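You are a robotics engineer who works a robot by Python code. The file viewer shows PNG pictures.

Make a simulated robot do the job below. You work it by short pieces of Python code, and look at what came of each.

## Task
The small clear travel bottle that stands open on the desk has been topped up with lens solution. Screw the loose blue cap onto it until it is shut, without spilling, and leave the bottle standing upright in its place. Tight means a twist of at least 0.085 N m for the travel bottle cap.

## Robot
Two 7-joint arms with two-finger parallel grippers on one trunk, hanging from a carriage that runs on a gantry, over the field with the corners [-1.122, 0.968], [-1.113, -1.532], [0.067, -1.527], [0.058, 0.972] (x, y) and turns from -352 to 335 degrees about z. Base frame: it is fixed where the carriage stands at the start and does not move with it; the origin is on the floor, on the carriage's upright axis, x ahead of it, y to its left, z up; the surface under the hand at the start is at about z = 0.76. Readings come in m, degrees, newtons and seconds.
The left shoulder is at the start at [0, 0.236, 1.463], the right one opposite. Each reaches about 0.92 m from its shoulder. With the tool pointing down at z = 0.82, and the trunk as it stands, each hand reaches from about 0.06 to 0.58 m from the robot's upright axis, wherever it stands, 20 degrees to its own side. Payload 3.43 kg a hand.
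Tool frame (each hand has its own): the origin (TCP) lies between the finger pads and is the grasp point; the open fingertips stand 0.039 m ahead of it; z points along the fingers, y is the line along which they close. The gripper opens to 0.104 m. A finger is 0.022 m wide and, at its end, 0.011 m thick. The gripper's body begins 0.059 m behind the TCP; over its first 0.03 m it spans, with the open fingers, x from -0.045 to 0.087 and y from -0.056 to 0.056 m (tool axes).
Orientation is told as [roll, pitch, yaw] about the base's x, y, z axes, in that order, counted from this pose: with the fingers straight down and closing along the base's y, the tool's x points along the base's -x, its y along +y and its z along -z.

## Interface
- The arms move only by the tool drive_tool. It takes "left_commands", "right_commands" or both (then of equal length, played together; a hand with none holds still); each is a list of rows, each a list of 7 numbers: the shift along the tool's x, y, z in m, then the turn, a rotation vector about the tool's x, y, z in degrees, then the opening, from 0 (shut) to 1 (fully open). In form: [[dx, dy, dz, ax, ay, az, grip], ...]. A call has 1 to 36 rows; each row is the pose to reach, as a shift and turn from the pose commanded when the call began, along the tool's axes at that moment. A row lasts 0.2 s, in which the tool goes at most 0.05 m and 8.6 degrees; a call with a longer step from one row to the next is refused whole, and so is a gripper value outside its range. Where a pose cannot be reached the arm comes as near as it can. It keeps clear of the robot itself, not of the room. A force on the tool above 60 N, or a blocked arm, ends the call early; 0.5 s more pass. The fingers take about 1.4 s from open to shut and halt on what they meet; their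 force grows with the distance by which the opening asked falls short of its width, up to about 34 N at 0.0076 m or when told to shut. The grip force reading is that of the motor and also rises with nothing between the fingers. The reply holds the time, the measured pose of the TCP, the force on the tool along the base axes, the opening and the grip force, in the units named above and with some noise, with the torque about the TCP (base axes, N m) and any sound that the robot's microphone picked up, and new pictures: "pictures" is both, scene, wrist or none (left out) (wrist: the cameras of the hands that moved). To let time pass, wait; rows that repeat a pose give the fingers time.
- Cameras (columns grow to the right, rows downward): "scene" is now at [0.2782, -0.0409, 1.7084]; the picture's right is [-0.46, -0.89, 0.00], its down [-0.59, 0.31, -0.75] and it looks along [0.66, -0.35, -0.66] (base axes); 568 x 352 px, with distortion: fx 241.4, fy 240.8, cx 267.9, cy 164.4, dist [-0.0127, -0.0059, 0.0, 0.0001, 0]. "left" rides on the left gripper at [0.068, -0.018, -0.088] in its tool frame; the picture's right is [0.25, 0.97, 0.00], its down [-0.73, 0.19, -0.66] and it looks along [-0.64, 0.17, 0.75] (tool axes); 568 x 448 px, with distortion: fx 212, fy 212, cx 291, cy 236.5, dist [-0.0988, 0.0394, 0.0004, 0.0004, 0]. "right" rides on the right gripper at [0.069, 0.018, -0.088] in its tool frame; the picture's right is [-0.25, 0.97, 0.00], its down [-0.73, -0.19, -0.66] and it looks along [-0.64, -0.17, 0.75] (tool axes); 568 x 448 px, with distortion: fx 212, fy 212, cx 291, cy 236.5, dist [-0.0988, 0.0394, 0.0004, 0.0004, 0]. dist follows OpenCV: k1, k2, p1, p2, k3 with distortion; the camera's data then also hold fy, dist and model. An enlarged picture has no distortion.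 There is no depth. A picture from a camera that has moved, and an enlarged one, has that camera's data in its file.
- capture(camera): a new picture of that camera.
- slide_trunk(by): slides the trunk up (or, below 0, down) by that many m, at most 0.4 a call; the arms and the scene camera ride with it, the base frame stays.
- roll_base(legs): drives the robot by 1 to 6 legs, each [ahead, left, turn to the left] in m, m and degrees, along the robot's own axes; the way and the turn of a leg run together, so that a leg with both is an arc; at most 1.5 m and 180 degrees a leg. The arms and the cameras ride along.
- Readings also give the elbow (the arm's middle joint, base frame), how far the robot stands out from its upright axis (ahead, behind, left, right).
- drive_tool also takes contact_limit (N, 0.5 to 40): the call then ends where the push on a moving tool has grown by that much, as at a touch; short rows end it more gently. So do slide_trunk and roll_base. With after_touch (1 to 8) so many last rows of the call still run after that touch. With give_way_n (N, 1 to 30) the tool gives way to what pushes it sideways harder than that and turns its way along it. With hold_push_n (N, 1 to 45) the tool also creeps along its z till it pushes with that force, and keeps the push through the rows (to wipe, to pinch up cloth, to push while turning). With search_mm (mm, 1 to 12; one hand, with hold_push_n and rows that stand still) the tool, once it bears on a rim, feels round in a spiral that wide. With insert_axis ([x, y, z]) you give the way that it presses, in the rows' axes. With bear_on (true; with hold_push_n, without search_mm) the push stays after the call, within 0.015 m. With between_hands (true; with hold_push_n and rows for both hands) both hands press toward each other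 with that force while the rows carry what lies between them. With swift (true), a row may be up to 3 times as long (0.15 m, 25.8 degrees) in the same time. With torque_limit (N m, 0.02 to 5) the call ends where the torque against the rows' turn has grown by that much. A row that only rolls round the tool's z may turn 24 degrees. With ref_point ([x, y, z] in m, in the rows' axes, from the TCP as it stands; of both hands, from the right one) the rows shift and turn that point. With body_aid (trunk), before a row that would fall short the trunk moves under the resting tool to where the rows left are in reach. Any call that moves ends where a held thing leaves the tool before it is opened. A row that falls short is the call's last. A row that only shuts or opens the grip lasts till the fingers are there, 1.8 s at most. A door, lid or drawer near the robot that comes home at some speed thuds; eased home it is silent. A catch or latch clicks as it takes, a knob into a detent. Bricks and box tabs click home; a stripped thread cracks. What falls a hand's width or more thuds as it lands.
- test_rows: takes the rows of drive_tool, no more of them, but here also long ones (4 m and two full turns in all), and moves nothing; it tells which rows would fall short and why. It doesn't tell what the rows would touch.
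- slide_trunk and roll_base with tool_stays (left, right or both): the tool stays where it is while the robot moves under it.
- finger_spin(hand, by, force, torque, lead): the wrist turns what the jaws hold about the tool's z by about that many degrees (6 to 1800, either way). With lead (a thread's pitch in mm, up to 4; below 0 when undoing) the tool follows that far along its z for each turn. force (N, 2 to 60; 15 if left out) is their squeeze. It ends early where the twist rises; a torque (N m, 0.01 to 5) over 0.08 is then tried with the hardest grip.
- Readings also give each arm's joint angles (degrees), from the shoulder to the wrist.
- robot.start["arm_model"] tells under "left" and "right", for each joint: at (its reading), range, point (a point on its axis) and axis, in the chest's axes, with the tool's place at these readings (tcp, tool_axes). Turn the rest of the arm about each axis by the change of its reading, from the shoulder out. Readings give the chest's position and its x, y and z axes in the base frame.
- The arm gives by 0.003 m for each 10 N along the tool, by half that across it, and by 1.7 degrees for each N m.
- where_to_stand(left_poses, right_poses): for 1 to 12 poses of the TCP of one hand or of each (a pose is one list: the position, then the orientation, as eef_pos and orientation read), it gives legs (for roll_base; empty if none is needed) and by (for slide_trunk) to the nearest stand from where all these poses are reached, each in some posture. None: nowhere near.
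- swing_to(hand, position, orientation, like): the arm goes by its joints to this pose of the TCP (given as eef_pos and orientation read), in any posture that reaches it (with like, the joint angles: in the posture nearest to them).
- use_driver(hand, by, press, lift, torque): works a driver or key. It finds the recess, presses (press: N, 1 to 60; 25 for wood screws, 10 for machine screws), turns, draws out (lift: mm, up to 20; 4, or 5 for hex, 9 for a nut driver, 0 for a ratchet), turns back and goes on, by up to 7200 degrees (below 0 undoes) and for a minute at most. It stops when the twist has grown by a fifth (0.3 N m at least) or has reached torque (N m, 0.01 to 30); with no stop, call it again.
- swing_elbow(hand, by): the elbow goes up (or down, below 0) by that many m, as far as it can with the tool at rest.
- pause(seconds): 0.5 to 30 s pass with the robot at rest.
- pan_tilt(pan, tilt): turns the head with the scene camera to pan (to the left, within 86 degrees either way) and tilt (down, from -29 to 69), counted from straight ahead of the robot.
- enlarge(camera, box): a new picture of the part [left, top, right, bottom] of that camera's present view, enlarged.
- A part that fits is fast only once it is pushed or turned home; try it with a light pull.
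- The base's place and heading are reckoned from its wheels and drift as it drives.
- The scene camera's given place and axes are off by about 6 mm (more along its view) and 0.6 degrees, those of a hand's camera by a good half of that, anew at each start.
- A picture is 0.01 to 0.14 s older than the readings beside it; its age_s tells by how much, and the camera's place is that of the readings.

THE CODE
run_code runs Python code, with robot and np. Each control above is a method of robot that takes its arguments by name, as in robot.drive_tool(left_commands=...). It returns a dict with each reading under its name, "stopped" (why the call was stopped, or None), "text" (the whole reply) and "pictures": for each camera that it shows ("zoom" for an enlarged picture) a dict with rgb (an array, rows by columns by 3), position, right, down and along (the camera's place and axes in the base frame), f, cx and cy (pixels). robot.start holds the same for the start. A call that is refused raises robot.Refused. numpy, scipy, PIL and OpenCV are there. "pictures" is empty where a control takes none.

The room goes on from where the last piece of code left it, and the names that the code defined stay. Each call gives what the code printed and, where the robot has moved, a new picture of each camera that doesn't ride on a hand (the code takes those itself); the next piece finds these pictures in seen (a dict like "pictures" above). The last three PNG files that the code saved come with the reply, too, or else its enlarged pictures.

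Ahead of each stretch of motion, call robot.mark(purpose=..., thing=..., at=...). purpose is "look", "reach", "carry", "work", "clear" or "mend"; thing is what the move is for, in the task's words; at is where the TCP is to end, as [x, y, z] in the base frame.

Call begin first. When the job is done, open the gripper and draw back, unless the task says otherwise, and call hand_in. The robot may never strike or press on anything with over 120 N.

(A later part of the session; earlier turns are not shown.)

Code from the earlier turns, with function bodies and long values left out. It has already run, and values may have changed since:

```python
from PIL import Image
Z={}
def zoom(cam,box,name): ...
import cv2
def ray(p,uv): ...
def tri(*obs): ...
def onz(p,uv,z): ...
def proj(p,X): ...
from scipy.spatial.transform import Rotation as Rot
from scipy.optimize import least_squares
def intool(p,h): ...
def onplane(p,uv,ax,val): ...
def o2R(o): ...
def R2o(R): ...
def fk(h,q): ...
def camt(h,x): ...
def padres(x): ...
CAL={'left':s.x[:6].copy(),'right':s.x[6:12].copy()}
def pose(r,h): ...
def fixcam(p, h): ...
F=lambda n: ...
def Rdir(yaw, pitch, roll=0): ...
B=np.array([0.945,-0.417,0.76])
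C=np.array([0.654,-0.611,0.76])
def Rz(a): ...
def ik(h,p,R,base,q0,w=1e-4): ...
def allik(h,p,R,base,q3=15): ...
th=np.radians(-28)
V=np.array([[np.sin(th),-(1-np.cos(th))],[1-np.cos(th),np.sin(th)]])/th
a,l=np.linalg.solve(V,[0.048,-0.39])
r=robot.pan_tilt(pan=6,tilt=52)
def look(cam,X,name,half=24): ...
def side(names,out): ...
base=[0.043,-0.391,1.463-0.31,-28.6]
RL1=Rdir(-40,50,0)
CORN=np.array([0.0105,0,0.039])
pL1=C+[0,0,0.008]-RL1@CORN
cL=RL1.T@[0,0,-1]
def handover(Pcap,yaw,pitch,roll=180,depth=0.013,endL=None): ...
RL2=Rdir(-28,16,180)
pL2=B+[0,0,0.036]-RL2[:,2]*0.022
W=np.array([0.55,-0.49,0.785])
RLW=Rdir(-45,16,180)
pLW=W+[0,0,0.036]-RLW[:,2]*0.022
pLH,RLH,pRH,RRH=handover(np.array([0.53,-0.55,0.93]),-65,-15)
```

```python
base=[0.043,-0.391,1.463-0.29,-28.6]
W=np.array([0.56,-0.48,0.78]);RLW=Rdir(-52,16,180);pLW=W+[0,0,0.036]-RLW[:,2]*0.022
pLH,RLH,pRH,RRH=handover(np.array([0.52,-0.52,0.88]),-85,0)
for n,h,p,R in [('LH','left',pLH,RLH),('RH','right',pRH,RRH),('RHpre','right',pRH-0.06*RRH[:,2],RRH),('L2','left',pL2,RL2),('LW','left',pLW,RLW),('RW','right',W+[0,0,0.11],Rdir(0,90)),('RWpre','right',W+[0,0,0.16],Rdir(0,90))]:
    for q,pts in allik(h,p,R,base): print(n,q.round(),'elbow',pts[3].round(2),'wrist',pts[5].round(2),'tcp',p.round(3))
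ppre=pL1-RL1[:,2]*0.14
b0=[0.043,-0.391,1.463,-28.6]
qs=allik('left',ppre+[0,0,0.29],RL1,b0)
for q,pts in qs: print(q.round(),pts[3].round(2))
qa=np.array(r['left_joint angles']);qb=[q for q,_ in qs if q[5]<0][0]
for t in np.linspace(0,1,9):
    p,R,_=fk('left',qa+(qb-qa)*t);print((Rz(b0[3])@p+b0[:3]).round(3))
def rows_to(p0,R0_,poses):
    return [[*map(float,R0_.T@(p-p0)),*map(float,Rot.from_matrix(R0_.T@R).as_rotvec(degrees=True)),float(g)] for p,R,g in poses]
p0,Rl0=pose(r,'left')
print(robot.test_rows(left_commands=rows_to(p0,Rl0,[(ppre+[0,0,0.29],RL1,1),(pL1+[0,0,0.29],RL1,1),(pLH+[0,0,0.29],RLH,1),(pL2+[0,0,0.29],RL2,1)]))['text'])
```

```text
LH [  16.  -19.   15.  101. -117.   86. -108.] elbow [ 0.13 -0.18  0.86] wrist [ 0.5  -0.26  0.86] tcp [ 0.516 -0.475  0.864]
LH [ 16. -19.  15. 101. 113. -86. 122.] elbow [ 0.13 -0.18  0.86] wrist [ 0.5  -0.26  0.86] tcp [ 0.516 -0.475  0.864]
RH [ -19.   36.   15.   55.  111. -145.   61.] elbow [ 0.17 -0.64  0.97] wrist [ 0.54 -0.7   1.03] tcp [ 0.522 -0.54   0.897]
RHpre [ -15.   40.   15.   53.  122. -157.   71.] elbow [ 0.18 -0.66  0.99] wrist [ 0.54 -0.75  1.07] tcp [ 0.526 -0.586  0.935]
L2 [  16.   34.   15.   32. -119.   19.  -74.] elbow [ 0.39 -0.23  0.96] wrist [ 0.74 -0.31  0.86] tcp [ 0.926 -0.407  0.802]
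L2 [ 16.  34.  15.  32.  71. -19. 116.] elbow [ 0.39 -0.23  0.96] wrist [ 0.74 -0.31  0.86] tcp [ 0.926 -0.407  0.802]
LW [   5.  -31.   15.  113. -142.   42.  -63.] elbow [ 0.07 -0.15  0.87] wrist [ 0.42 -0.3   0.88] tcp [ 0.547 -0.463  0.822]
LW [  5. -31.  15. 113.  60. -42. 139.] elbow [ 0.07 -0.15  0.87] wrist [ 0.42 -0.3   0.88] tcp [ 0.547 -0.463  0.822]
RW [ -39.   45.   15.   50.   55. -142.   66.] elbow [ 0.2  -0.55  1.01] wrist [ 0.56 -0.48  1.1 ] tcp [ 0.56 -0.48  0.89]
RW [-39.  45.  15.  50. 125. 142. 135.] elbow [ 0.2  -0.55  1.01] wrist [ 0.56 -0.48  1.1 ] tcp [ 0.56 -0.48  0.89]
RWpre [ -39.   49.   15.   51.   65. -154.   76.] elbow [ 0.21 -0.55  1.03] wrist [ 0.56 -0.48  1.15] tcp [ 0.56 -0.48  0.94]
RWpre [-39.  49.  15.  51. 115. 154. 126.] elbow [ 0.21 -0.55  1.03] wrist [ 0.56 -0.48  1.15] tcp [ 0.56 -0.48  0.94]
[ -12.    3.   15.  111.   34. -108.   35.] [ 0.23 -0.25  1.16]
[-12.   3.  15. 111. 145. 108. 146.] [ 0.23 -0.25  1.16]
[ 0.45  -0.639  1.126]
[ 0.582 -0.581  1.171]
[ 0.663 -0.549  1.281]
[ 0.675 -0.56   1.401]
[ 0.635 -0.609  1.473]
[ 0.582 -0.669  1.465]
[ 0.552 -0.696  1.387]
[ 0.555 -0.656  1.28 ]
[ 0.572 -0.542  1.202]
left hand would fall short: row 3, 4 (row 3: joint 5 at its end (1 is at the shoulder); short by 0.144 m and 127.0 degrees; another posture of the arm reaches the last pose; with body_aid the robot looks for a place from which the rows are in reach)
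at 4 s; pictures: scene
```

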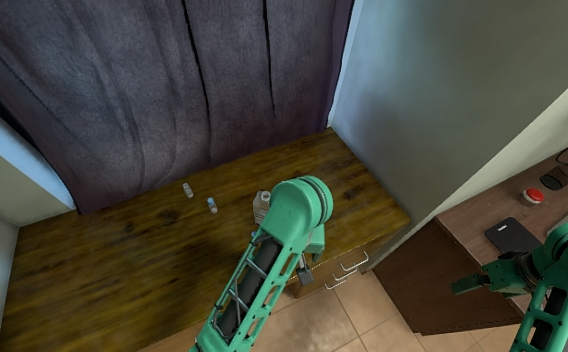

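```python
fl=lambda v:[float(x) for x in v]
robot.mark(purpose='reach',thing='loose blue cap',at=fl(pL1))
try:
    r=robot.swing_to(hand='left',position=fl(ppre+[0,0,0.29]),orientation=fl(R2o(RL1)),like=fl(qb))
    print(r['text'])
except robot.Refused as e: print('refused',e)
```

```text
clock: 10.6
left_eef_pos: [0.5729, -0.5422, 1.2018]
left_orientation: [0.1, -40.0, -40.0]
left_force: [0.2, 0.2, -1.0]
left_moment: [0.01, 0.01, 0.0]
left_gripper_width: 0.1042
left_grasp_force: 0.2
left_joint angles: [-12.5, 0.1, 20.5, 107.6, 33.3, -107.2, 35.1]
left_elbow: [0.2273, -0.2473, 1.1668]
right_eef_pos: [0.2069, -1.0034, 1.1092]
right_orientation: [0.0, 0.0, -28.6]
right_force: [1.0, -1.1, -0.1]
right_moment: [-0.01, 0.02, 0.03]
right_gripper_width: 0.1037
right_grasp_force: 0.0
right_joint angles: [27.0, 10.4, 18.5, 89.1, 106.0, 163.7, 79.0]
right_elbow: [0.008, -0.7168, 1.1811]
trunk travel left (down, up): [-0.477, 0.163]
robot x, y, heading: [0.0397, -0.3934, -28.5]
stands out: [0.581, 0.095, 0.32, 0.525]
chest position: [0.0436, -0.3911, 1.462]
chest axes: [[0.8779, -0.4789, 0.0], [0.4789, 0.8779, 0.0], [0.0, 0.0, 1.0]]
head pan, tilt: [5.9, 52.0]
at 11 s; pictures: scene
```

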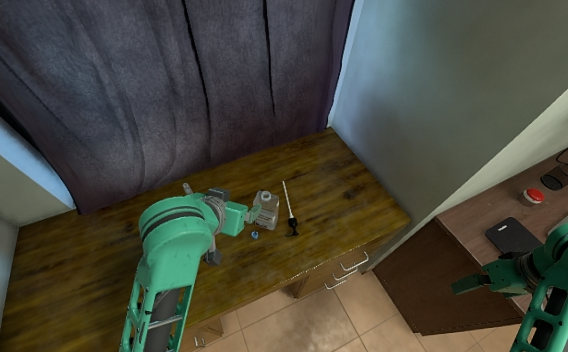

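```python
look('left',C+[0,0,0.012],'l_cap2');look('scene',C+[0,0,0.012],'s_cap2')
r=robot.slide_trunk(by=-0.29);print(r['text'])
look('left',C+[0,0,0.012],'l_cap3',40);look('scene',C+[0,0,0.012],'s_cap3')
side(['l_cap2_full','l_cap3_full'],'a.png');side(['l_cap3','l_cap2'],'b.png');side(['s_cap2','s_cap3'],'c.png')
```

```text
clock: 14.6
left_eef_pos: [0.571, -0.5427, 0.9135]
left_orientation: [0.1, -40.0, -40.0]
left_force: [0.1, 0.1, 0.4]
left_moment: [-0.02, -0.02, -0.01]
left_gripper_width: 0.1042
left_grasp_force: 0.1
left_joint angles: [-12.5, 1.9, 16.9, 109.7, 33.5, -107.6, 35.3]
left_elbow: [0.2281, -0.2448, 0.8716]
right_eef_pos: [0.2062, -1.0029, 0.8192]
right_orientation: [0.0, 0.0, -28.6]
right_force: [0.1, -0.1, -0.3]
right_moment: [0.02, 0.01, 0.0]
right_gripper_width: 0.1037
right_grasp_force: 0.0
right_joint angles: [27.0, 11.0, 17.2, 89.8, 106.1, 163.6, 79.1]
right_elbow: [0.0105, -0.7119, 0.8892]
trunk travel left (down, up): [-0.187, 0.453]
robot x, y, heading: [0.0397, -0.3934, -28.5]
stands out: [0.581, 0.095, 0.32, 0.525]
chest position: [0.0441, -0.3917, 1.1727]
chest axes: [[0.8779, -0.4789, 0.0], [0.4789, 0.8779, 0.0], [0.0, 0.0, 1.0]]
head pan, tilt: [5.9, 52.0]
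at 15 s; pictures: scene, a.png, b.png, c.png
```

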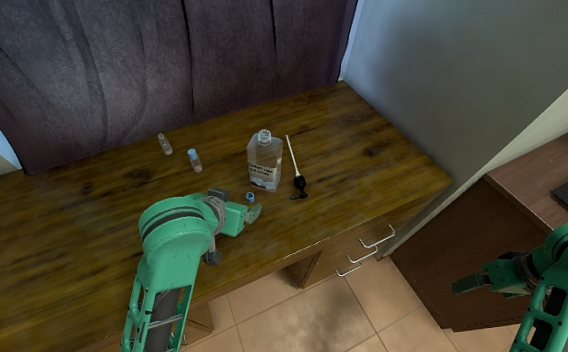

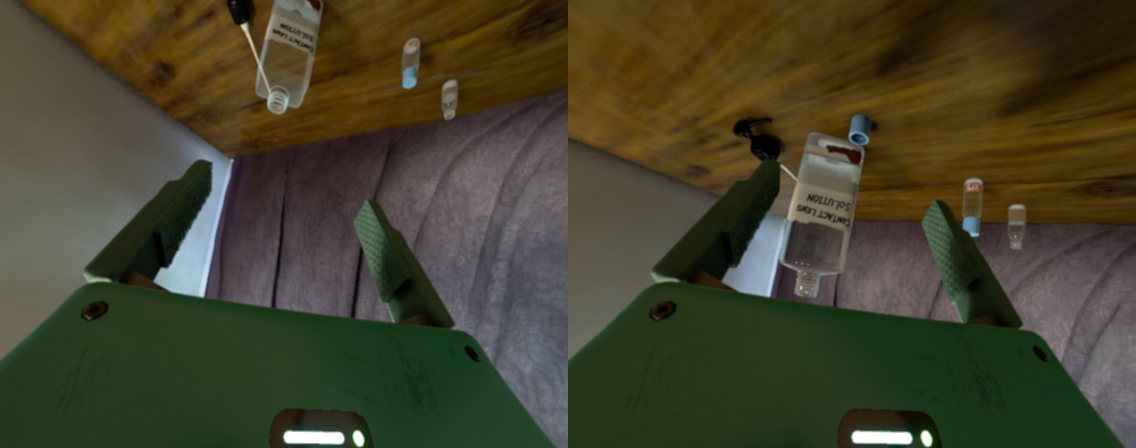

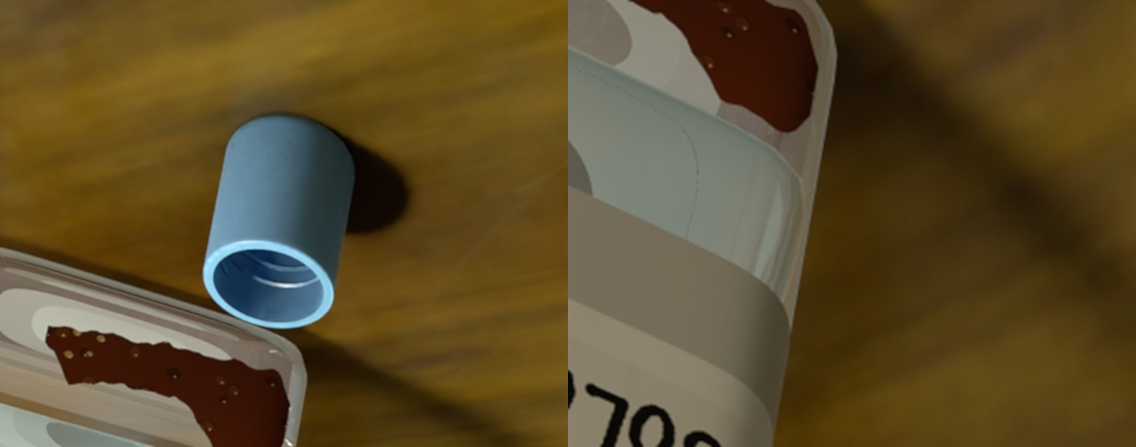

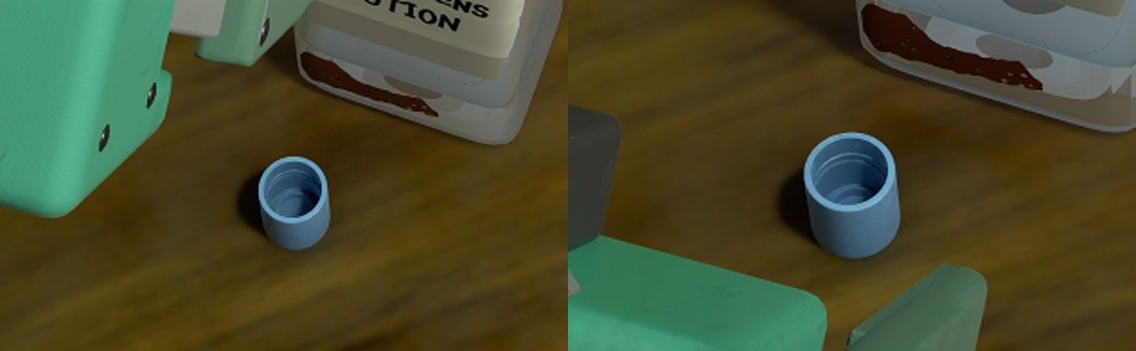

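```python
print(tri((F('l_cap1'),(294.5,252.5)),(F('l_cap3'),(268.5,284))))
print(tri((F('l_cap1'),(294.5,252.5)),(F('l_cap3'),(268.5,284)),(F('r_cap'),(290,260))))
print(tri((F('s_cap3'),(850-568,172)),(F('l_cap3'),(268.5,284))),tri((F('s_cap3'),(850-568,172)),(F('s_cap2'),(292.5,189))))
print(onz(F('l_cap3'),(268.5,284),0.784))
look('left',B+[0,0,0.04],'l_bot3',40);look('scene',B+[0,0,0.04],'s_bot3')
def circ(c,ax,rad,n=72):
    ax=np.array(ax,float);ax/=np.linalg.norm(ax);u=np.cross(ax,[0.3,0.9,0.1]);u/=np.linalg.norm(u);v=np.cross(ax,u)
    t=np.linspace(0,2*np.pi,n,endpoint=False);return np.array(c)+rad*(np.outer(np.cos(t),u)+np.outer(np.sin(t),v))
def draw(p,curves,cols=None):
    im=np.ascontiguousarray(p['rgb']).copy()
    for i,cv in enumerate(curves):
        uv=proj(p,cv);cv2.polylines(im,[(uv*16).astype(np.int32)],True,(cols or [(255,0,0)]*99)[i],1,cv2.LINE_AA,4)
    return im
T=tri((F('l_cap1'),(294.5,252.5)),(F('l_cap3'),(268.5,284)))[0]
Image.fromarray(np.hstack([draw(F(n),[circ(T,[0,0,1],0.0115),circ(T-[0,0,0.024],[0,0,1],0.0115)]) for n in ['l_cap3','l_cap1']])).save('a.png')
```

```text
(array([ 0.6524, -0.6114,  0.7832]), [0.0004, 0.0004])
(array([ 0.6532, -0.6113,  0.7828]), [0.0008, 0.0003, 0.0009])
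(array([ 0.6488, -0.609 ,  0.7863]), [0.0004, 0.0004]) (array([ 0.6392, -0.6077,  0.8019]), [0.0008, 0.0008])
[ 0.652  -0.6108  0.784 ]
at 15 s; pictures: l_bot3.png, s_bot3.png, a.png
```

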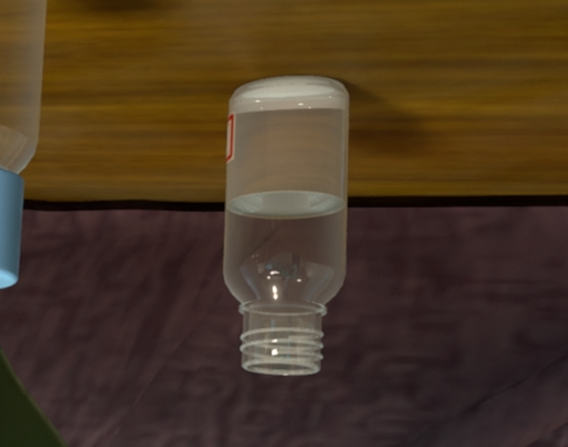

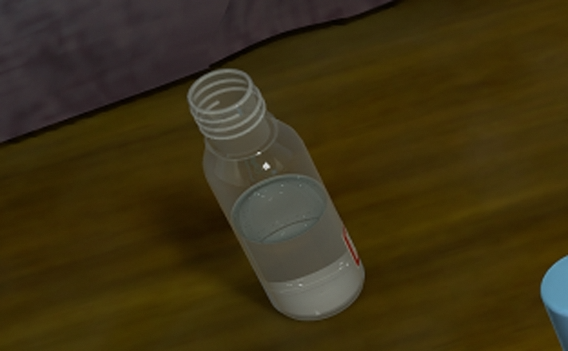

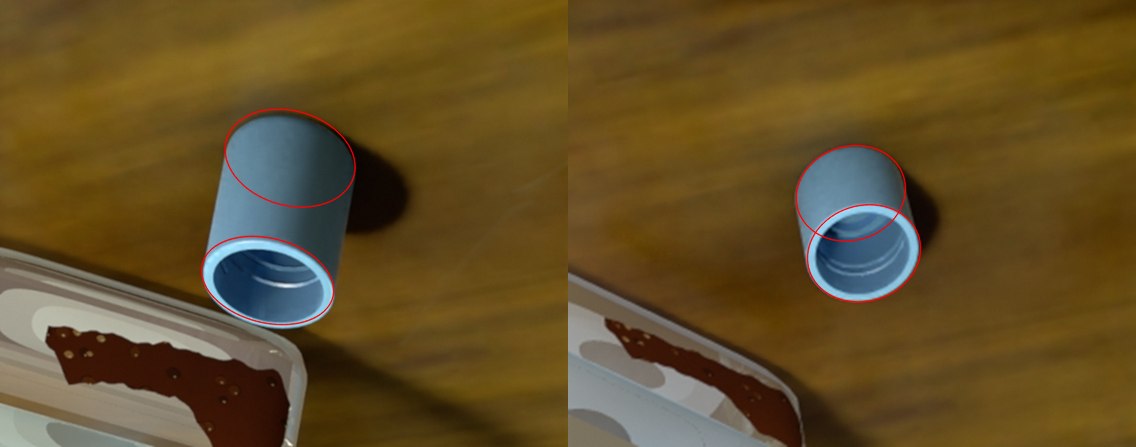

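```python
from scipy.spatial.transform import Slerp
from scipy.interpolate import CubicSpline
CMD={'left':[ppre.copy(),RL1.copy(),1.0],'right':[np.array([0.2067,-1.003,0.819]),Rdir(-28.6,90),1.0]}
def mkrows(h,poses):
    p0,R0_,_=CMD[h];out=[];prev=np.zeros(3)
    for p,R,g in poses:
        v=Rot.from_matrix(R0_.T@R).as_rotvec(degrees=True);n=np.linalg.norm(v)
        if n>1e-6:
            v=min([v+k*360*v/n for k in (-1,0,1)],key=lambda w:np.linalg.norm(w-prev))
        prev=v;out.append(fl(R0_.T@(p-p0))+fl(v)+[float(np.clip(g,0,1))])
    return out
def ease(n,a=0.25):
    t=np.linspace(0,1,2001);v=np.minimum(1,np.minimum(t,1-t)/a);s=np.cumsum(v);s/=s[-1]
    return np.interp(np.arange(1,n+1)/n,t,s)
def bez(P,s):
    P=[np.array(x,float) for x in P]
    while len(P)>1: P=[a+(b-a)*s for a,b in zip(P,P[1:])]
    return P[0]
def line(h,p,R=None,g=None,n=6,via=(),start=None,a=0.25):
    p0,R0_,g0=start or CMD[h];R=R0_ if R is None else R;g=g0 if g is None else g
    sl=Slerp([0,1],Rot.from_matrix([R0_,R]))
    return [(bez([p0,*via,p],s),sl(min(s,1)).as_matrix(),g) for s in ease(n,a)]
def steps(h,poses):
    P=[CMD[h]]+list(poses)
    return max(np.linalg.norm(a[0]-b[0]) for a,b in zip(P,P[1:])).round(4),max(np.degrees(Rot.from_matrix(a[1].T@b[1]).magnitude()) for a,b in zip(P,P[1:])).round(2)
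def brief(r,hs=('left','right')):
    print('t',r['clock'],'stopped',r['stopped'])
    for h in hs: print(h,r[h+'_eef_pos'],r[h+'_orientation'],'F',r[h+'_force'],'M',r[h+'_moment'],'w',r[h+'_gripper_width'],r[h+'_grasp_force'],'q',r[h+'_joint angles'],'cmd',CMD[h][0].round(4),R2o(CMD[h][1]).round(1))
    std=('clock','left_','right_','trunk travel','robot x','stands out','chest','head pan')
    for ln in r['text'].split('\n'):
        if not ln.startswith(std): print('>>',ln)
def go(left=None,right=None,test=False,**kw):
    a={h+'_commands':mkrows(h,P) for h,P in (('left',left),('right',right)) if P}
    if test:
        print([steps(h,P) for h,P in (('left',left),('right',right)) if P],robot.test_rows(**a)['text']);return
    r=robot.drive_tool(**a,**kw)
    for h,P in (('left',left),('right',right)):
        if P:
            CMD[h]=[P[-1][0].copy(),P[-1][1].copy(),P[-1][2]]
            if r['stopped'] or 'hold_push_n' in kw: CMD[h][:2]=pose(r,h)
    brief(r);return r
C=np.array([0.6521,-0.611,0.7595]);pL1=C+[0,0,0.008]-RL1@CORN
r=go(left=line('left',pL1-RL1[:,2]*0.035,g=0.45,n=6))
look('left',C+[0,0,0.025],'l_cap4',80);look('scene',C+[0,0,0.02],'s_cap4')
print(onz(F('l_cap4'),(284,224),0.784))
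T=C+[0,0,0.0245]
Image.fromarray(draw(F('l_cap4'),[circ(T,[0,0,1],0.0115),circ(C,[0,0,1],0.0115)])).save('a.png')
```

```text
t 16.3 stopped None
left [0.623, -0.5861, 0.8295] [0.2, -40.2, -40.1] F [0.0, 0.3, 1.2] M [0.03, -0.02, 0.01] w 0.0471 0.1 q [-12.5, 9.9, 9.9, 94.2, 24.9, -88.0, 26.8] cmd [ 0.6218 -0.5856  0.8309] [  0. -40. -40.]
right [0.2063, -1.0027, 0.819] [0.0, 0.0, -28.6] F [0.8, 1.1, 0.5] M [0.03, 0.01, 0.01] w 0.1037 0.0 q [27.0, 11.0, 17.1, 89.9, 106.2, 163.5, 79.2] cmd [ 0.2067 -1.003   0.819 ] [  0.    0.  -28.6]
>> left joints allow a turn about the tool's z of: [200.0, -140.0]
[ 0.6491 -0.6097  0.784 ]
at 16 s; pictures: scene, l_cap4.png, s_cap4.png, a.png
```

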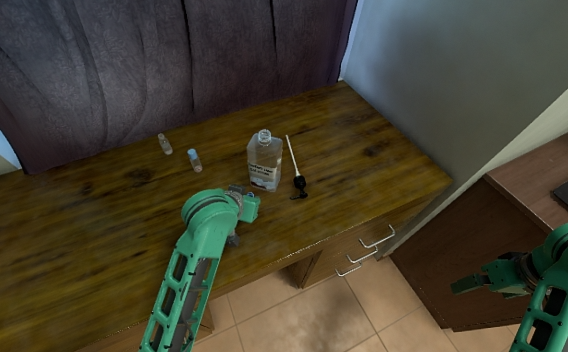

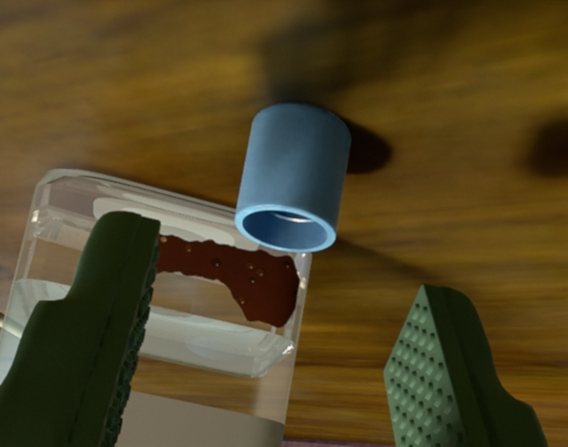

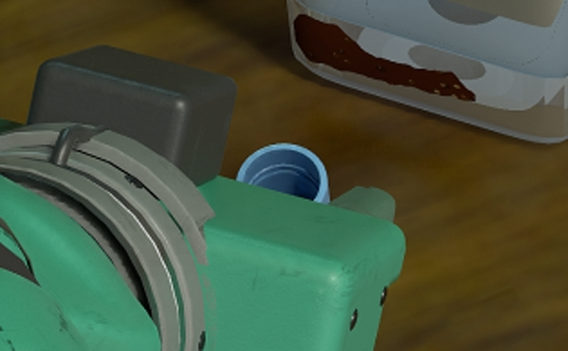

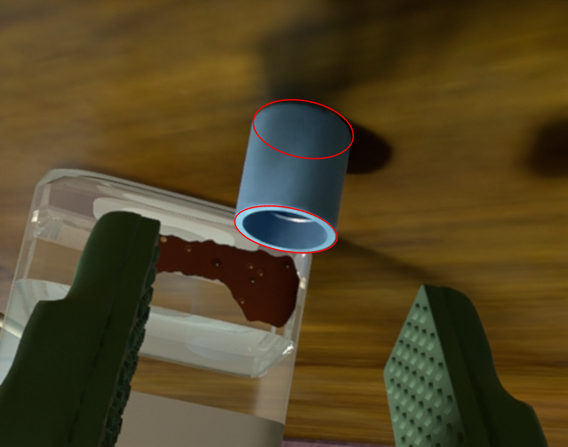

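```python
P=line('left',pL1+[0,0,0.0005],n=4)
P+=[(P[-1][0],P[-1][1],0.175)]
r=go(left=P)
look('left',C+[0,0,0.014],'l_cap5',60)
Image.fromarray(draw(F('l_cap5'),[circ(T,[0,0,1],0.0114),circ(C,[0,0,1],0.0114)])).save('a.png')
```

```text
t 19.0 stopped None
left [0.6388, -0.6014, 0.8036] [0.1, -40.2, -40.1] F [0.0, -0.2, -0.3] M [0.0, 0.02, 0.02] w 0.0224 13.0 q [-12.5, 13.5, 7.7, 88.0, 22.5, -81.8, 24.6] cmd [ 0.6391 -0.6001  0.8046] [  0. -40. -40.]
right [0.2063, -1.0028, 0.819] [0.0, 0.0, -28.6] F [0.0, -1.1, -0.1] M [0.02, 0.0, -0.01] w 0.1037 0.1 q [27.0, 11.0, 17.1, 89.9, 106.2, 163.5, 79.2] cmd [ 0.2067 -1.003   0.819 ] [  0.    0.  -28.6]
>> left joints allow a turn about the tool's z of: [190.0, -140.0]
at 19 s; pictures: scene, l_cap5.png, a.png
```

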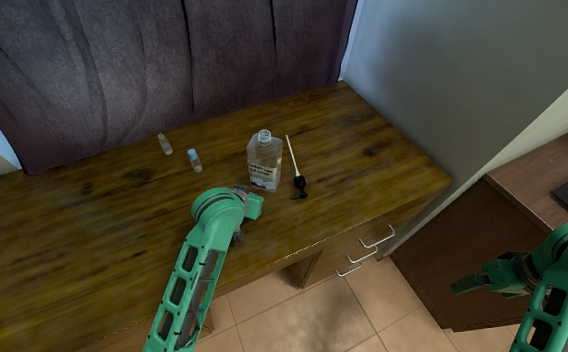

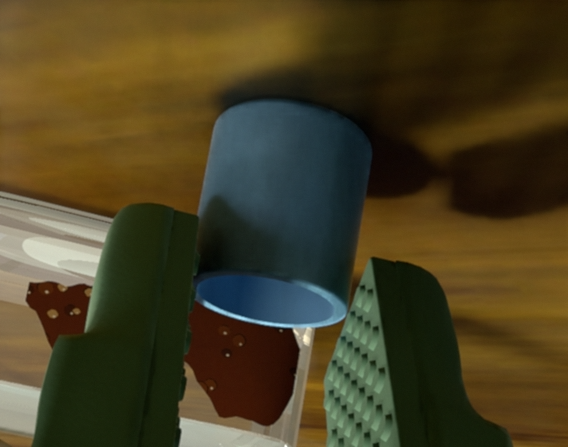

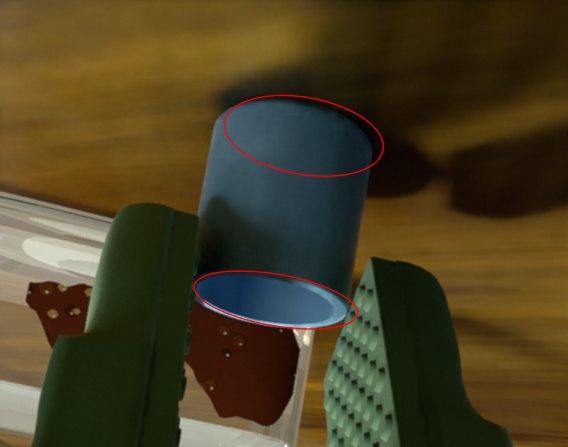

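```python
look('left',C+[0,0,0.02],'l_cap6',70)
def TF(n):
    h='right' if n[0]=='r' else 'left';q=dict(Z[n]);q.update(camt(h,CAL[h]));return q
def pads(w): return [np.array([[.0104,s*w/2,.0388],[-.0104,s*w/2,.0388],[-.0104,s*w/2,-.0296],[.0104,s*w/2,-.0296]]) for s in (1,-1)]
Image.fromarray(np.hstack([draw(TF('l_cap6'),pads(0.0224)),draw(TF('l_cap4'),pads(0.0471))])).save('a.png')
Image.fromarray(draw(TF('l_cap6_full'),pads(0.0224))).resize((1136,896)).save('b.png')
```

```text
at 19 s; pictures: l_cap6.png, a.png, b.png
```

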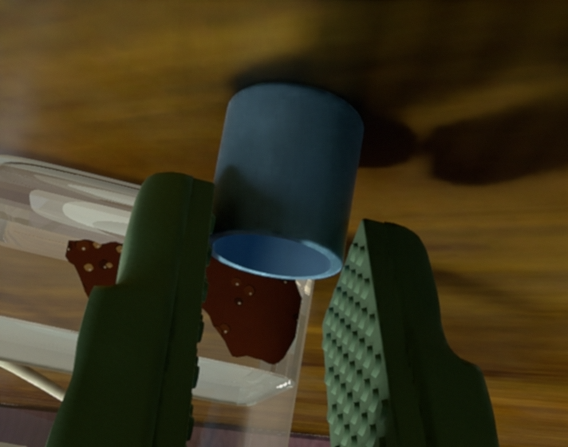

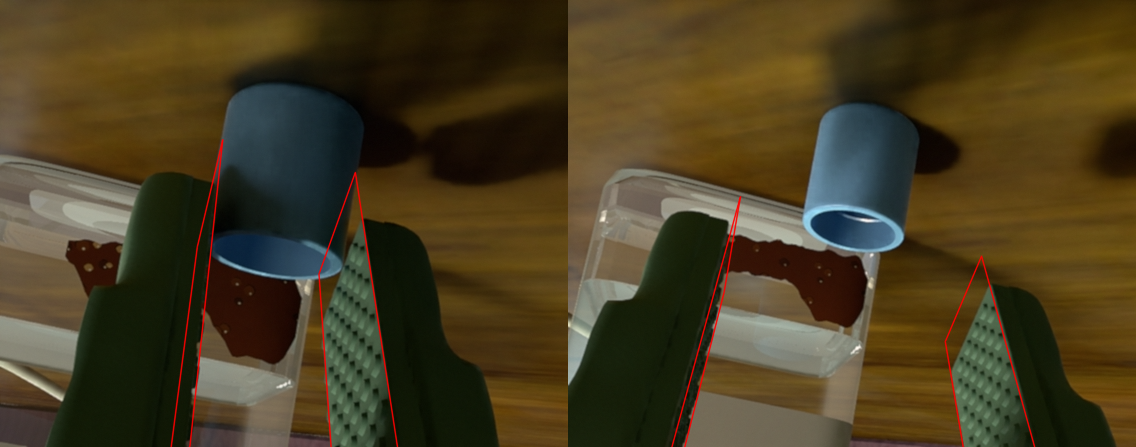

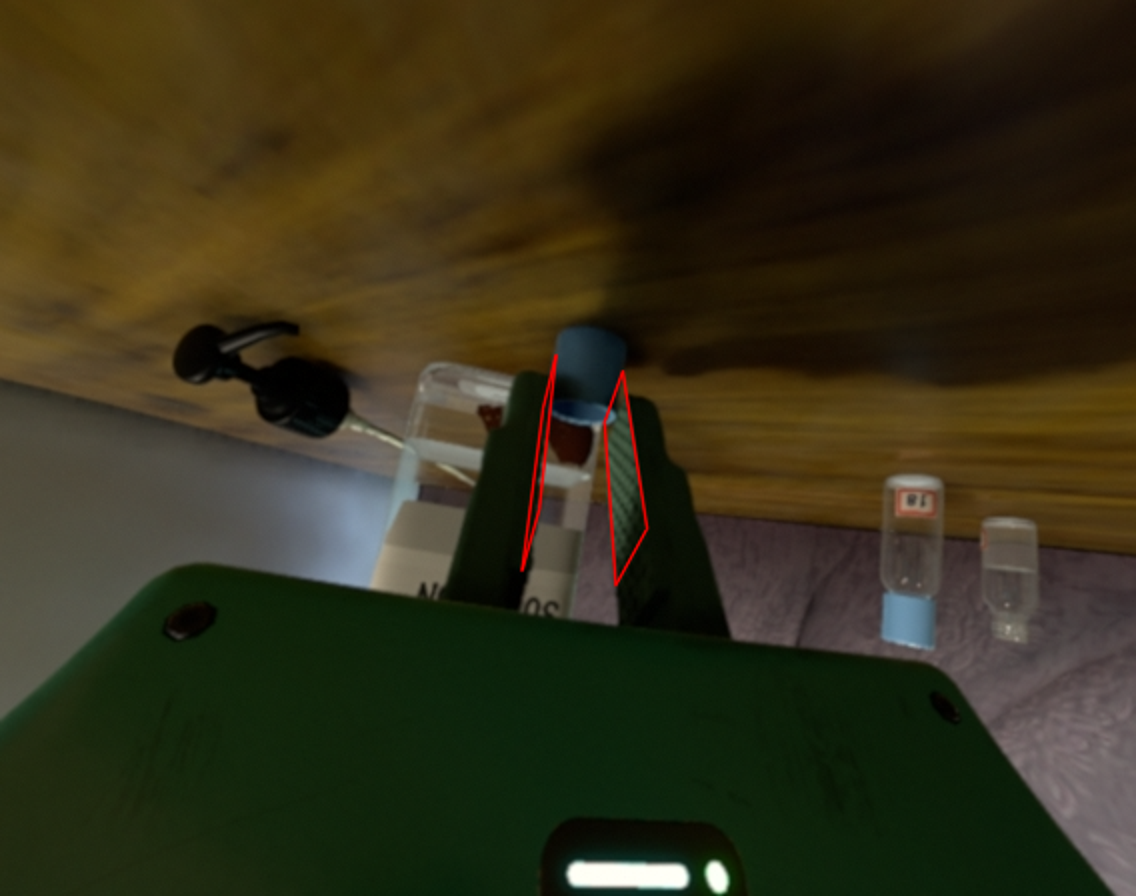

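```python
for n,w,uvs in [('l_cap4',0.0471,[(423,284),(384,371)]),('l_cap6',0.0224,[(363,219),(324,321)]),('l_cap5',0.0224,[(372,257),(325,378)])]:
    print(w,[onplane(TF(n),uv,1,w/2) for uv in uvs],[onplane(TF(n),uv,0,x) for uv,x in zip(uvs,(.0104,-.0104))])
print([onplane(TF(n),uv,0,.0104) for n,uv in [('l_cap4',(160,220)),('l_cap6',(214,182)),('l_cap5',(198,215))]])
from scipy.ndimage import map_coordinates, gaussian_filter
def cyl_hull(p,c0,c1,rad):
    ax=c1-c0;uv=np.vstack([proj(p,circ(c0,ax,rad,180)),proj(p,circ(c1,ax,rad,180))]).astype(np.float32)
    return cv2.convexHull(uv)
def sdist(poly,pts): return np.array([cv2.pointPolygonTest(poly,(float(u),float(v)),True) for u,v in pts])
p=TF('l_cap5')
sil=[(213,130),(203,185),(370,165),(360,230),(350,295),(290,102),(250,101),(335,115),(300,328),(260,324),(225,312),(330,325)]
rim=[(245,272),(280,275),(315,286)]
def f(x):
    c1=x[:3];c0=c1+cL*x[3]
    return np.r_[sdist(cyl_hull(p,c0,c1,0.0114),sil),sdist(proj(p,circ(c1,cL,0.0114,180)).astype(np.float32),rim)]
x0=np.r_[CORN-cL*0.016,0.024]
s=least_squares(f,x0,diff_step=None,x_scale=1e-3,jac=lambda x:np.stack([(f(x+d)-f(x-d))/2e-4 for d in np.eye(4)*1e-4],1))
print('rim centre in tool',s.x.round(4),'planned',x0.round(4),s.fun.round(1))
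```

```text
0.0471 [array([0.011 , 0.0235, 0.0272]), array([-0.0095,  0.0235,  0.0273])] [array([0.0104, 0.024 , 0.0283]), array([-0.0104,  0.024 ,  0.0285])]
0.0224 [array([0.0107, 0.0112, 0.0232]), array([-0.0094,  0.0112,  0.0233])] [array([0.0104, 0.0113, 0.0237]), array([-0.0104,  0.0116,  0.0248])]
0.0224 [array([0.0109, 0.0112, 0.0229]), array([-0.0098,  0.0112,  0.0234])] [array([0.0104, 0.0115, 0.0239]), array([-0.0104,  0.0114,  0.0243])]
[array([ 0.0104, -0.0244,  0.0287]), array([ 0.0104, -0.0117,  0.0242]), array([ 0.0104, -0.0118,  0.0241])]
rim centre in tool [-0.0015  0.0002  0.0268  0.0237] planned [0.0002 0.     0.0267 0.024 ] [-0.5 -0.   0.2 -0.1 -0.4  0.2 -1.2  0.9 -0.3 -0.4  2.5 -0.2  1.8 -0.4
 -0. ]
at 19 s; pictures: none, as the robot has not moved
```

```python
tipz=lambda w:0.0388-(0.104-w)*0.182
CORN=np.array([0.0104,0,0.024])
pL1=CMD['left'][0]+RL1@np.array([-0.0012,0,0.0148])
robot.mark(purpose='mend',thing='loose blue cap',at=fl(pL1))
P=[(CMD['left'][0],RL1,0.31)]+line('left',pL1,g=0.31,n=3)+[(pL1,RL1,0.17)]
r=go(left=P)
look('left',C+[0,0,0.016],'l_cap7',66)
look('scene',pose(r,'left')[0]+RL1@[0.03,0,-0.08],'s_lh2',55)
look('scene',pose(r,'right')[0]+[0,0,0.06],'s_rh2',65)
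```

```text
t 22.1 stopped None
left [0.6471, -0.6066, 0.7949] [0.3, -40.0, -40.1] F [0.3, 0.2, 0.0] M [0.01, -0.04, 0.0] w 0.0224 16.0 q [-12.4, 15.4, 6.8, 85.0, 21.7, -79.5, 23.7] cmd [ 0.647  -0.6068  0.7941] [  0. -40. -40.]
right [0.2063, -1.0028, 0.8189] [0.0, 0.0, -28.6] F [-0.3, 1.1, -0.6] M [0.03, 0.0, -0.01] w 0.1037 0.0 q [27.0, 11.0, 17.1, 89.9, 106.2, 163.5, 79.2] cmd [ 0.2067 -1.003   0.819 ] [  0.    0.  -28.6]
>> left joints allow a turn about the tool's z of: [190.0, -150.0]
at 22 s; pictures: scene, l_cap7.png, s_lh2.png, s_rh2.png
```

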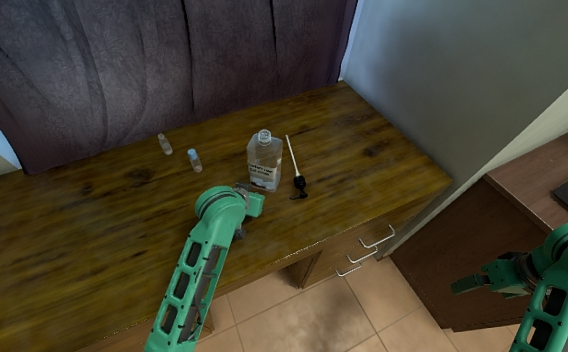

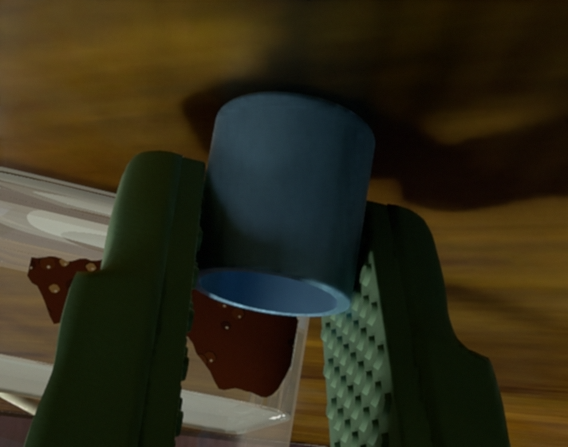

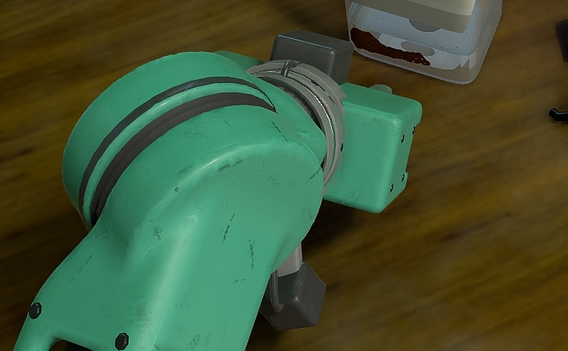

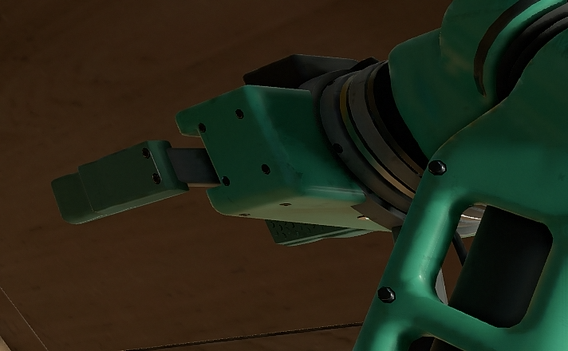

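```python
def numjac(f,h):
    return lambda x:np.stack([(f(x+d)-f(x-d))/(2*np.linalg.norm(d)) for d in np.diag(h)],1)
p=TF('l_cap7')
sil=[(213,125),(205,185),(198,260),(374,155),(366,215),(354,290),(290,93),(255,92),(335,107),(300,316),(260,314),(225,303),(330,314)]
rim=[(245,268),(280,271),(315,279)]
s=least_squares(f,np.r_[CORN-cL*0.016,0.024],x_scale=1e-3,jac=numjac(f,[1e-4]*4))
print('rim centre in tool',s.x.round(4),'planned',(CORN-cL*0.016).round(4),s.fun.round(1))
endL=s.x[:3]+cL*0.024;endL[1]=0
def handover(Pcap,yaw,pitch,depth=0.013):
    RL=Rdir(yaw,pitch,180);pL=Pcap-RL@endL;zR=-(RL@cL);xR=RL[:,1].copy()
    if xR@[1,-0.5,0]>0: xR=-xR
    RR=np.stack([xR,np.cross(zR,xR),zR],1);pR=Pcap+zR*(depth-0.024)
    return pL,RL,pR,RR
PH=np.array([0.52,-0.52,0.88])
pLH,RLH,pRH,RRH=handover(PH,-85,0)
n=31
sp=ease(n,0.12);sr=np.r_[0,0,ease(n-2,0.16)]
p0=CMD['left'][0]
PL=[(bez([p0,p0+[-0.03,0.025,0.13],pLH+[0.02,-0.01,0.02],pLH],a),Rdir(-40-45*b,50-50*b,-180*b),0.17) for a,b in zip(sp,sr)]
PR=line('right',pRH-RRH[:,2]*0.05,RRH,0.45,n,via=[[0.25,-0.92,0.99],pRH-RRH[:,2]*0.17+[-0.04,0,0]],a=0.3)
go(left=PL,right=PR,test=True)
ql=np.array(r['left_joint angles']);qr=np.array(r['right_joint angles'])
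for i in range(0,n,3):
    ql,e,pl=ik('left',*PL[i][:2],base,ql);qr,e2,pr=ik('right',*PR[i][:2],base,qr)
    print(i,PL[i][0].round(3),ql.round(),'cam',(PL[i][0]+PL[i][1]@[.09,-.018,-.09]).round(2),'|',PR[i][0].round(3),qr.round(),round(e+e2,4))
```

```text
rim centre in tool [-0.0007  0.0004  0.0123  0.024 ] planned [0.0001 0.     0.0117] [-4.1 -0.9  6.2  0.7 -0.6 -0.2 -0.7 -2.1  2.7  0.  -3.  -1.   1.5  0.8
 -1.  -2. ]
[(np.float64(0.0123), np.float64(7.69)), (np.float64(0.0312), np.float64(2.75))] right hand would fall short: row 11, 12, 13, 14, 15, 16, 17, 18, 19, 20, 28, 29, 30, 31 (row 11: joint 3, 6 at its end (1 is at the shoulder); short by 0.03 m and 3.0 degrees; the last pose is in reach with the trunk moved by -0.1 m; with body_aid the robot looks for a place from which the rows are in reach)
0 [ 0.647 -0.606  0.796] [-12.  16.   7.  85.  22. -80.  24.] cam [ 0.54 -0.54  0.81] | [ 0.207 -1.002  0.82 ] [ 27.  10.  19.  89. 106. 164.  79.] 0.0001
3 [ 0.639 -0.6    0.822] [-12.  14.   7.  91.  24. -84.  27.] cam [ 0.53 -0.53  0.83] | [ 0.213 -0.992  0.839] [ 26.   0.  42.  75. 107. 164.  79.] 0.0007
6 [ 0.625 -0.587  0.851] [-11.  10.   7.  99.  28. -84.  39.] cam [ 0.51 -0.54  0.86] | [ 0.231 -0.965  0.874] [ 24. -10.  71.  53. 111. 164.  80.] 0.0006
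9 [ 0.61  -0.572  0.87 ] [ -8.   5.   7. 106.  34. -80.  51.] cam [ 0.49 -0.54  0.88] | [ 0.269 -0.914  0.917] [ 19. -14.  95.  30. 117. 164.  84.] 0.0015
12 [ 0.593 -0.556  0.882] [ -5.  -1.   7. 112.  42. -75.  63.] cam [ 0.47 -0.53  0.91] | [ 0.322 -0.847  0.948] [ 11.  -8.  95.  23. 125. 164.  91.] 0.0223
15 [ 0.576 -0.54   0.886] [ -1.  -6.   7. 115.  53. -71.  73.] cam [ 0.46 -0.52  0.94] | [ 0.379 -0.776  0.964] [  3.   1.  95.  13. 133. 164.  97.] 0.0132
18 [ 0.559 -0.524  0.886] [  3. -11.   7. 116.  66. -69.  81.] cam [ 0.46 -0.49  0.96] | [ 0.435 -0.704  0.966] [ -5.  10.  93.   2. 149. 153. 110.] 0.0
21 [ 0.543 -0.51   0.881] [  7. -14.   7. 115.  81. -70.  91.] cam [ 0.47 -0.46  0.97] | [ 0.483 -0.639  0.955] [-11.  19.  80.   2. 164. 144. 119.] 0.0002
24 [ 0.53  -0.498  0.875] [ 11. -15.   7. 112.  95. -75. 103.] cam [ 0.49 -0.43  0.97] | [ 0.511 -0.595  0.938] [-14.  27.  44.  37. 164. 153. 118.] 0.0015
27 [ 0.52  -0.491  0.868] [ 13. -15.   7. 107. 107. -81. 117.] cam [ 0.52 -0.4   0.96] | [ 0.522 -0.573  0.924] [-16.  41.   8.  61. 164. 158. 116.] 0.0045
30 [ 0.517 -0.489  0.865] [ 14. -14.   7. 105. 111. -83. 122.] cam [ 0.53 -0.4   0.96] | [ 0.524 -0.567  0.919] [-16.  49.  -8.  69. 164. 159. 115.] 0.0081
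at 22 s; pictures: scene
```

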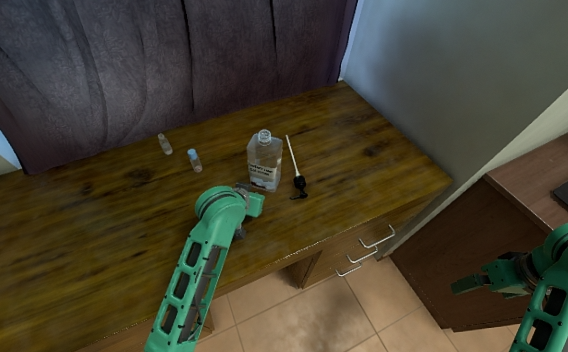

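```python
def ikfast(h,p,R,base,q3,sgn):
    # closed form for a given joint 3 and wrist branch
    Rb=Rz(base[3]);pc=Rb.T@(np.array(p)-np.array(base[:3]));Rc=Rb.T@R
    sy=1 if h=='left' else -1
    w=pc-Rc[:,2]*0.2145-np.array([0,sy*0.2359,0]);yaw=np.arctan2(w[1],w[0]);rr=np.hypot(w[0],w[1])
    u=complex(0,-0.1617)+complex(0.038,-0.161)*np.exp(1j*np.radians(q3));fo=complex(-0.038,-0.377);t=complex(rr,w[2])
    c=(abs(t)**2-abs(u)**2-abs(fo)**2)/(2*abs(u)*abs(fo))
    if abs(c)>1: return None
    q34=np.arccos(c)+np.angle(u)-np.angle(fo);q2=np.angle(t)-np.angle(u+fo*np.exp(1j*q34))
    Rf=Rot.from_euler('ZY',[yaw,-(q2+q34)]).as_matrix()
    d=Rf.T@Rc[:,2];bend=np.arccos(np.clip(-d[2],-1,1));sv=np.sin(bend/2)/np.sin(np.radians(60))
    if sv>1: return None
    q=np.degrees([sy*yaw,q2,np.radians(q3),q34-np.radians(q3),0,sgn*2*np.arcsin(sv),0])
    d0=Rf.T@fk(h,q)[1][:,2];q[4]=(sy*np.degrees(np.arctan2(d[1],d[0])-np.arctan2(d0[1],d0[0]))+180)%360-180
    _,R1,pts=fk(h,q);E=R1.T@Rc;q[6]=-sy*np.degrees(np.arctan2(E[1,0],E[0,0]))
    return q,pts@Rb.T+np.array(base[:3])
print(ikfast('left',*CMD['left'][:2],base,6.8,-1)[0].round(1),ikfast('right',*CMD['right'][:2],base,17.1,1)[0].round(1))
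def handover(Pcap,yaw,pitch,roll=180,depth=0.013):
    RL=Rdir(yaw,pitch,roll);pL=Pcap-RL@endL;zR=-(RL@cL);xR=RL[:,1].copy()
    if xR@[1,-0.5,0]>0: xR=-xR
    RR=np.stack([xR,np.cross(zR,xR),zR],1);pR=Pcap+zR*(depth-0.024)
    return pL,RL,pR,RR
import itertools
res=[]
for x,y,zz,yaw,pit,roll in itertools.product([0.48,0.53],[-0.6,-0.53,-0.46],[0.87,0.9,0.93],[-105,-90,-75],[0,-10,-20],[-150,-180,-210]):
    a,b,c,d=handover(np.array([x,y,zz]),yaw,pit,roll)
    wl=a-b[:,2]*0.2145
    if wl[2]<0.85: continue
    l=ikfast('left',a,b,base,10,-1);r1=ikfast('right',c,d,base,20,1);r2=ikfast('right',c-0.04*d[:,2],d,base,30,1)
    if l is None or r1 is None or r2 is None: continue
    m=min(164-abs(l[0][4]),172-abs(l[0][6]),164-r1[0][4]%360,164-r1[0][5],164-r2[0][5]+5)
    res.append((round(m,1),x,y,zz,yaw,pit,roll,l[0].round().tolist(),r1[0].round().tolist(),r2[0].round().tolist()))
res.sort(reverse=True)
for t in res[:25]: print(t)
```

```text
[-12.3  15.4   6.8  85.1  22.  -79.6  23.6] [ 27.1  10.9  17.1  90.  106.  163.7  78.9]
(np.float64(6.6), 0.53, -0.6, 0.93, -90, -10, -180, [3.0, -5.0, 10.0, 94.0, 118.0, -75.0, 116.0], [-15.0, 38.0, 20.0, 55.0, 157.0, 157.0, 118.0], [-13.0, 38.0, 30.0, 45.0, 151.0, 162.0, 111.0])
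(np.float64(4.8), 0.53, -0.46, 0.93, -75, -10, -180, [20.0, -23.0, 10.0, 111.0, 119.0, -78.0, 116.0], [-28.0, 42.0, 20.0, 47.0, 159.0, 152.0, 118.0], [-26.0, 43.0, 30.0, 36.0, 156.0, 156.0, 113.0])
(np.float64(4.0), 0.48, -0.6, 0.93, -105, -10, -180, [3.0, -3.0, 10.0, 91.0, 127.0, -93.0, 124.0], [-13.0, 22.0, 20.0, 81.0, 160.0, 154.0, 137.0], [-10.0, 20.0, 30.0, 75.0, 152.0, 164.0, 128.0])
(np.float64(1.9), 0.48, -0.46, 0.93, -90, -10, -180, [22.0, -21.0, 10.0, 109.0, 129.0, -99.0, 127.0], [-28.0, 25.0, 20.0, 77.0, 162.0, 151.0, 138.0], [-25.0, 23.0, 30.0, 70.0, 156.0, 160.0, 131.0])
(np.float64(1.5), 0.53, -0.53, 0.93, -75, 0, -180, [9.0, -20.0, 10.0, 115.0, 98.0, -67.0, 126.0], [-20.0, 45.0, 20.0, 38.0, 163.0, 158.0, 106.0], [-17.0, 49.0, 30.0, 21.0, 162.0, 158.0, 102.0])
(np.float64(1.3), 0.53, -0.53, 0.93, -90, -10, -180, [13.0, -10.0, 10.0, 99.0, 123.0, -87.0, 121.0], [-21.0, 35.0, 20.0, 60.0, 163.0, 149.0, 130.0], [-19.0, 34.0, 30.0, 51.0, 158.0, 155.0, 124.0])
(np.float64(0.8), 0.53, -0.53, 0.93, -105, -10, -210, [14.0, -0.0, 10.0, 88.0, 134.0, -108.0, 162.0], [-20.0, 42.0, 20.0, 46.0, 163.0, 156.0, 155.0], [-18.0, 43.0, 30.0, 33.0, 160.0, 159.0, 150.0])
(np.float64(0.7), 0.53, -0.53, 0.93, -75, -10, -180, [8.0, -20.0, 10.0, 108.0, 113.0, -63.0, 110.0], [-22.0, 43.0, 20.0, 45.0, 149.0, 163.0, 103.0], [-20.0, 45.0, 30.0, 32.0, 146.0, 166.0, 98.0])
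(np.float64(0.3), 0.48, -0.46, 0.93, -105, -10, -210, [22.0, -11.0, 10.0, 100.0, 142.0, -119.0, 171.0], [-26.0, 29.0, 20.0, 66.0, 164.0, 158.0, 164.0], [-23.0, 28.0, 30.0, 58.0, 156.0, 168.0, 154.0])
(np.float64(-0.9), 0.53, -0.6, 0.93, -105, -10, -210, [5.0, 4.0, 10.0, 83.0, 128.0, -97.0, 155.0], [-14.0, 46.0, 20.0, 39.0, 153.0, 165.0, 140.0], [-12.0, 50.0, 30.0, 21.0, 154.0, 163.0, 138.0])
(np.float64(-1.0), 0.48, -0.53, 0.93, -105, -10, -180, [12.0, -7.0, 10.0, 96.0, 133.0, -105.0, 131.0], [-21.0, 19.0, 20.0, 85.0, 165.0, 146.0, 150.0], [-18.0, 17.0, 30.0, 80.0, 160.0, 154.0, 143.0])
(np.float64(-1.0), 0.48, -0.6, 0.87, -105, 0, -210, [4.0, -4.0, 10.0, 91.0, 118.0, -96.0, 155.0], [-11.0, 30.0, 20.0, 52.0, 165.0, 162.0, 139.0], [-8.0, 31.0, 30.0, 39.0, 157.0, 170.0, 129.0])
(np.float64(-1.1), 0.48, -0.6, 0.9, -90, 0, -180, [1.0, -14.0, 10.0, 104.0, 105.0, -74.0, 123.0], [-11.0, 26.0, 20.0, 66.0, 165.0, 159.0, 117.0], [-8.0, 25.0, 30.0, 57.0, 156.0, 169.0, 105.0])
(np.float64(-2.4), 0.48, -0.53, 0.87, -75, 0, -180, [6.0, -29.0, 10.0, 113.0, 103.0, -61.0, 111.0], [-19.0, 30.0, 20.0, 55.0, 159.0, 163.0, 102.0], [-17.0, 31.0, 30.0, 43.0, 150.0, 171.0, 92.0])
(np.float64(-2.7), 0.48, -0.46, 0.9, -90, 0, -210, [23.0, -22.0, 10.0, 113.0, 121.0, -102.0, 162.0], [-25.0, 35.0, 20.0, 47.0, 162.0, 166.0, 138.0], [-23.0, 37.0, 30.0, 33.0, 155.0, 172.0, 128.0])
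(np.float64(-2.9), 0.53, -0.6, 0.93, -105, -10, -180, [6.0, 5.0, 10.0, 81.0, 129.0, -97.0, 125.0], [-14.0, 30.0, 20.0, 68.0, 167.0, 143.0, 143.0], [-12.0, 28.0, 30.0, 61.0, 163.0, 150.0, 138.0])
(np.float64(-3.2), 0.53, -0.53, 0.9, -75, 0, -180, [9.0, -20.0, 10.0, 111.0, 101.0, -66.0, 120.0], [-20.0, 44.0, 20.0, 35.0, 167.0, 151.0, 109.0], [-17.0, 48.0, 30.0, 17.0, 167.0, 150.0, 105.0])
(np.float64(-3.5), 0.48, -0.46, 0.9, -75, 0, -180, [20.0, -33.0, 10.0, 120.0, 109.0, -79.0, 120.0], [-26.0, 30.0, 20.0, 60.0, 167.0, 155.0, 118.0], [-23.0, 29.0, 30.0, 50.0, 161.0, 163.0, 110.0])
(np.float64(-4.1), 0.53, -0.46, 0.93, -90, -10, -180, [23.0, -12.0, 10.0, 101.0, 130.0, -100.0, 128.0], [-28.0, 34.0, 20.0, 61.0, 168.0, 141.0, 142.0], [-25.0, 33.0, 30.0, 54.0, 165.0, 147.0, 137.0])
(np.float64(-4.3), 0.48, -0.46, 0.87, -90, 0, -210, [23.0, -23.0, 10.0, 108.0, 121.0, -102.0, 157.0], [-25.0, 35.0, 20.0, 44.0, 168.0, 157.0, 141.0], [-23.0, 37.0, 30.0, 29.0, 164.0, 160.0, 135.0])
(np.float64(-4.4), 0.48, -0.46, 0.93, -105, -10, -180, [22.0, -10.0, 10.0, 99.0, 142.0, -119.0, 141.0], [-28.0, 19.0, 20.0, 86.0, 168.0, 138.0, 161.0], [-26.0, 16.0, 30.0, 82.0, 165.0, 145.0, 156.0])
(np.float64(-5.1), 0.48, -0.46, 0.93, -75, 0, -180, [20.0, -32.0, 10.0, 125.0, 107.0, -79.0, 126.0], [-26.0, 31.0, 20.0, 62.0, 163.0, 162.0, 115.0], [-23.0, 31.0, 30.0, 52.0, 152.0, 174.0, 102.0])
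(np.float64(-5.4), 0.53, -0.6, 0.93, -105, 0, -210, [6.0, 5.0, 10.0, 89.0, 119.0, -100.0, 164.0], [-12.0, 45.0, 20.0, 36.0, 169.0, 157.0, 144.0], [-9.0, 50.0, 30.0, 16.0, 168.0, 156.0, 140.0])
(np.float64(-5.4), 0.48, -0.6, 0.87, -90, 0, -180, [1.0, -14.0, 10.0, 100.0, 107.0, -73.0, 117.0], [-11.0, 24.0, 20.0, 63.0, 169.0, 153.0, 119.0], [-8.0, 24.0, 30.0, 54.0, 163.0, 160.0, 111.0])
(np.float64(-5.7), 0.48, -0.6, 0.93, -75, -10, -150, [-6.0, -21.0, 10.0, 110.0, 108.0, -47.0, 74.0], [-11.0, 22.0, 20.0, 78.0, 170.0, 152.0, 93.0], [-8.0, 21.0, 30.0, 71.0, 163.0, 160.0, 85.0])
at 22 s; pictures: none, as the robot has not moved
```

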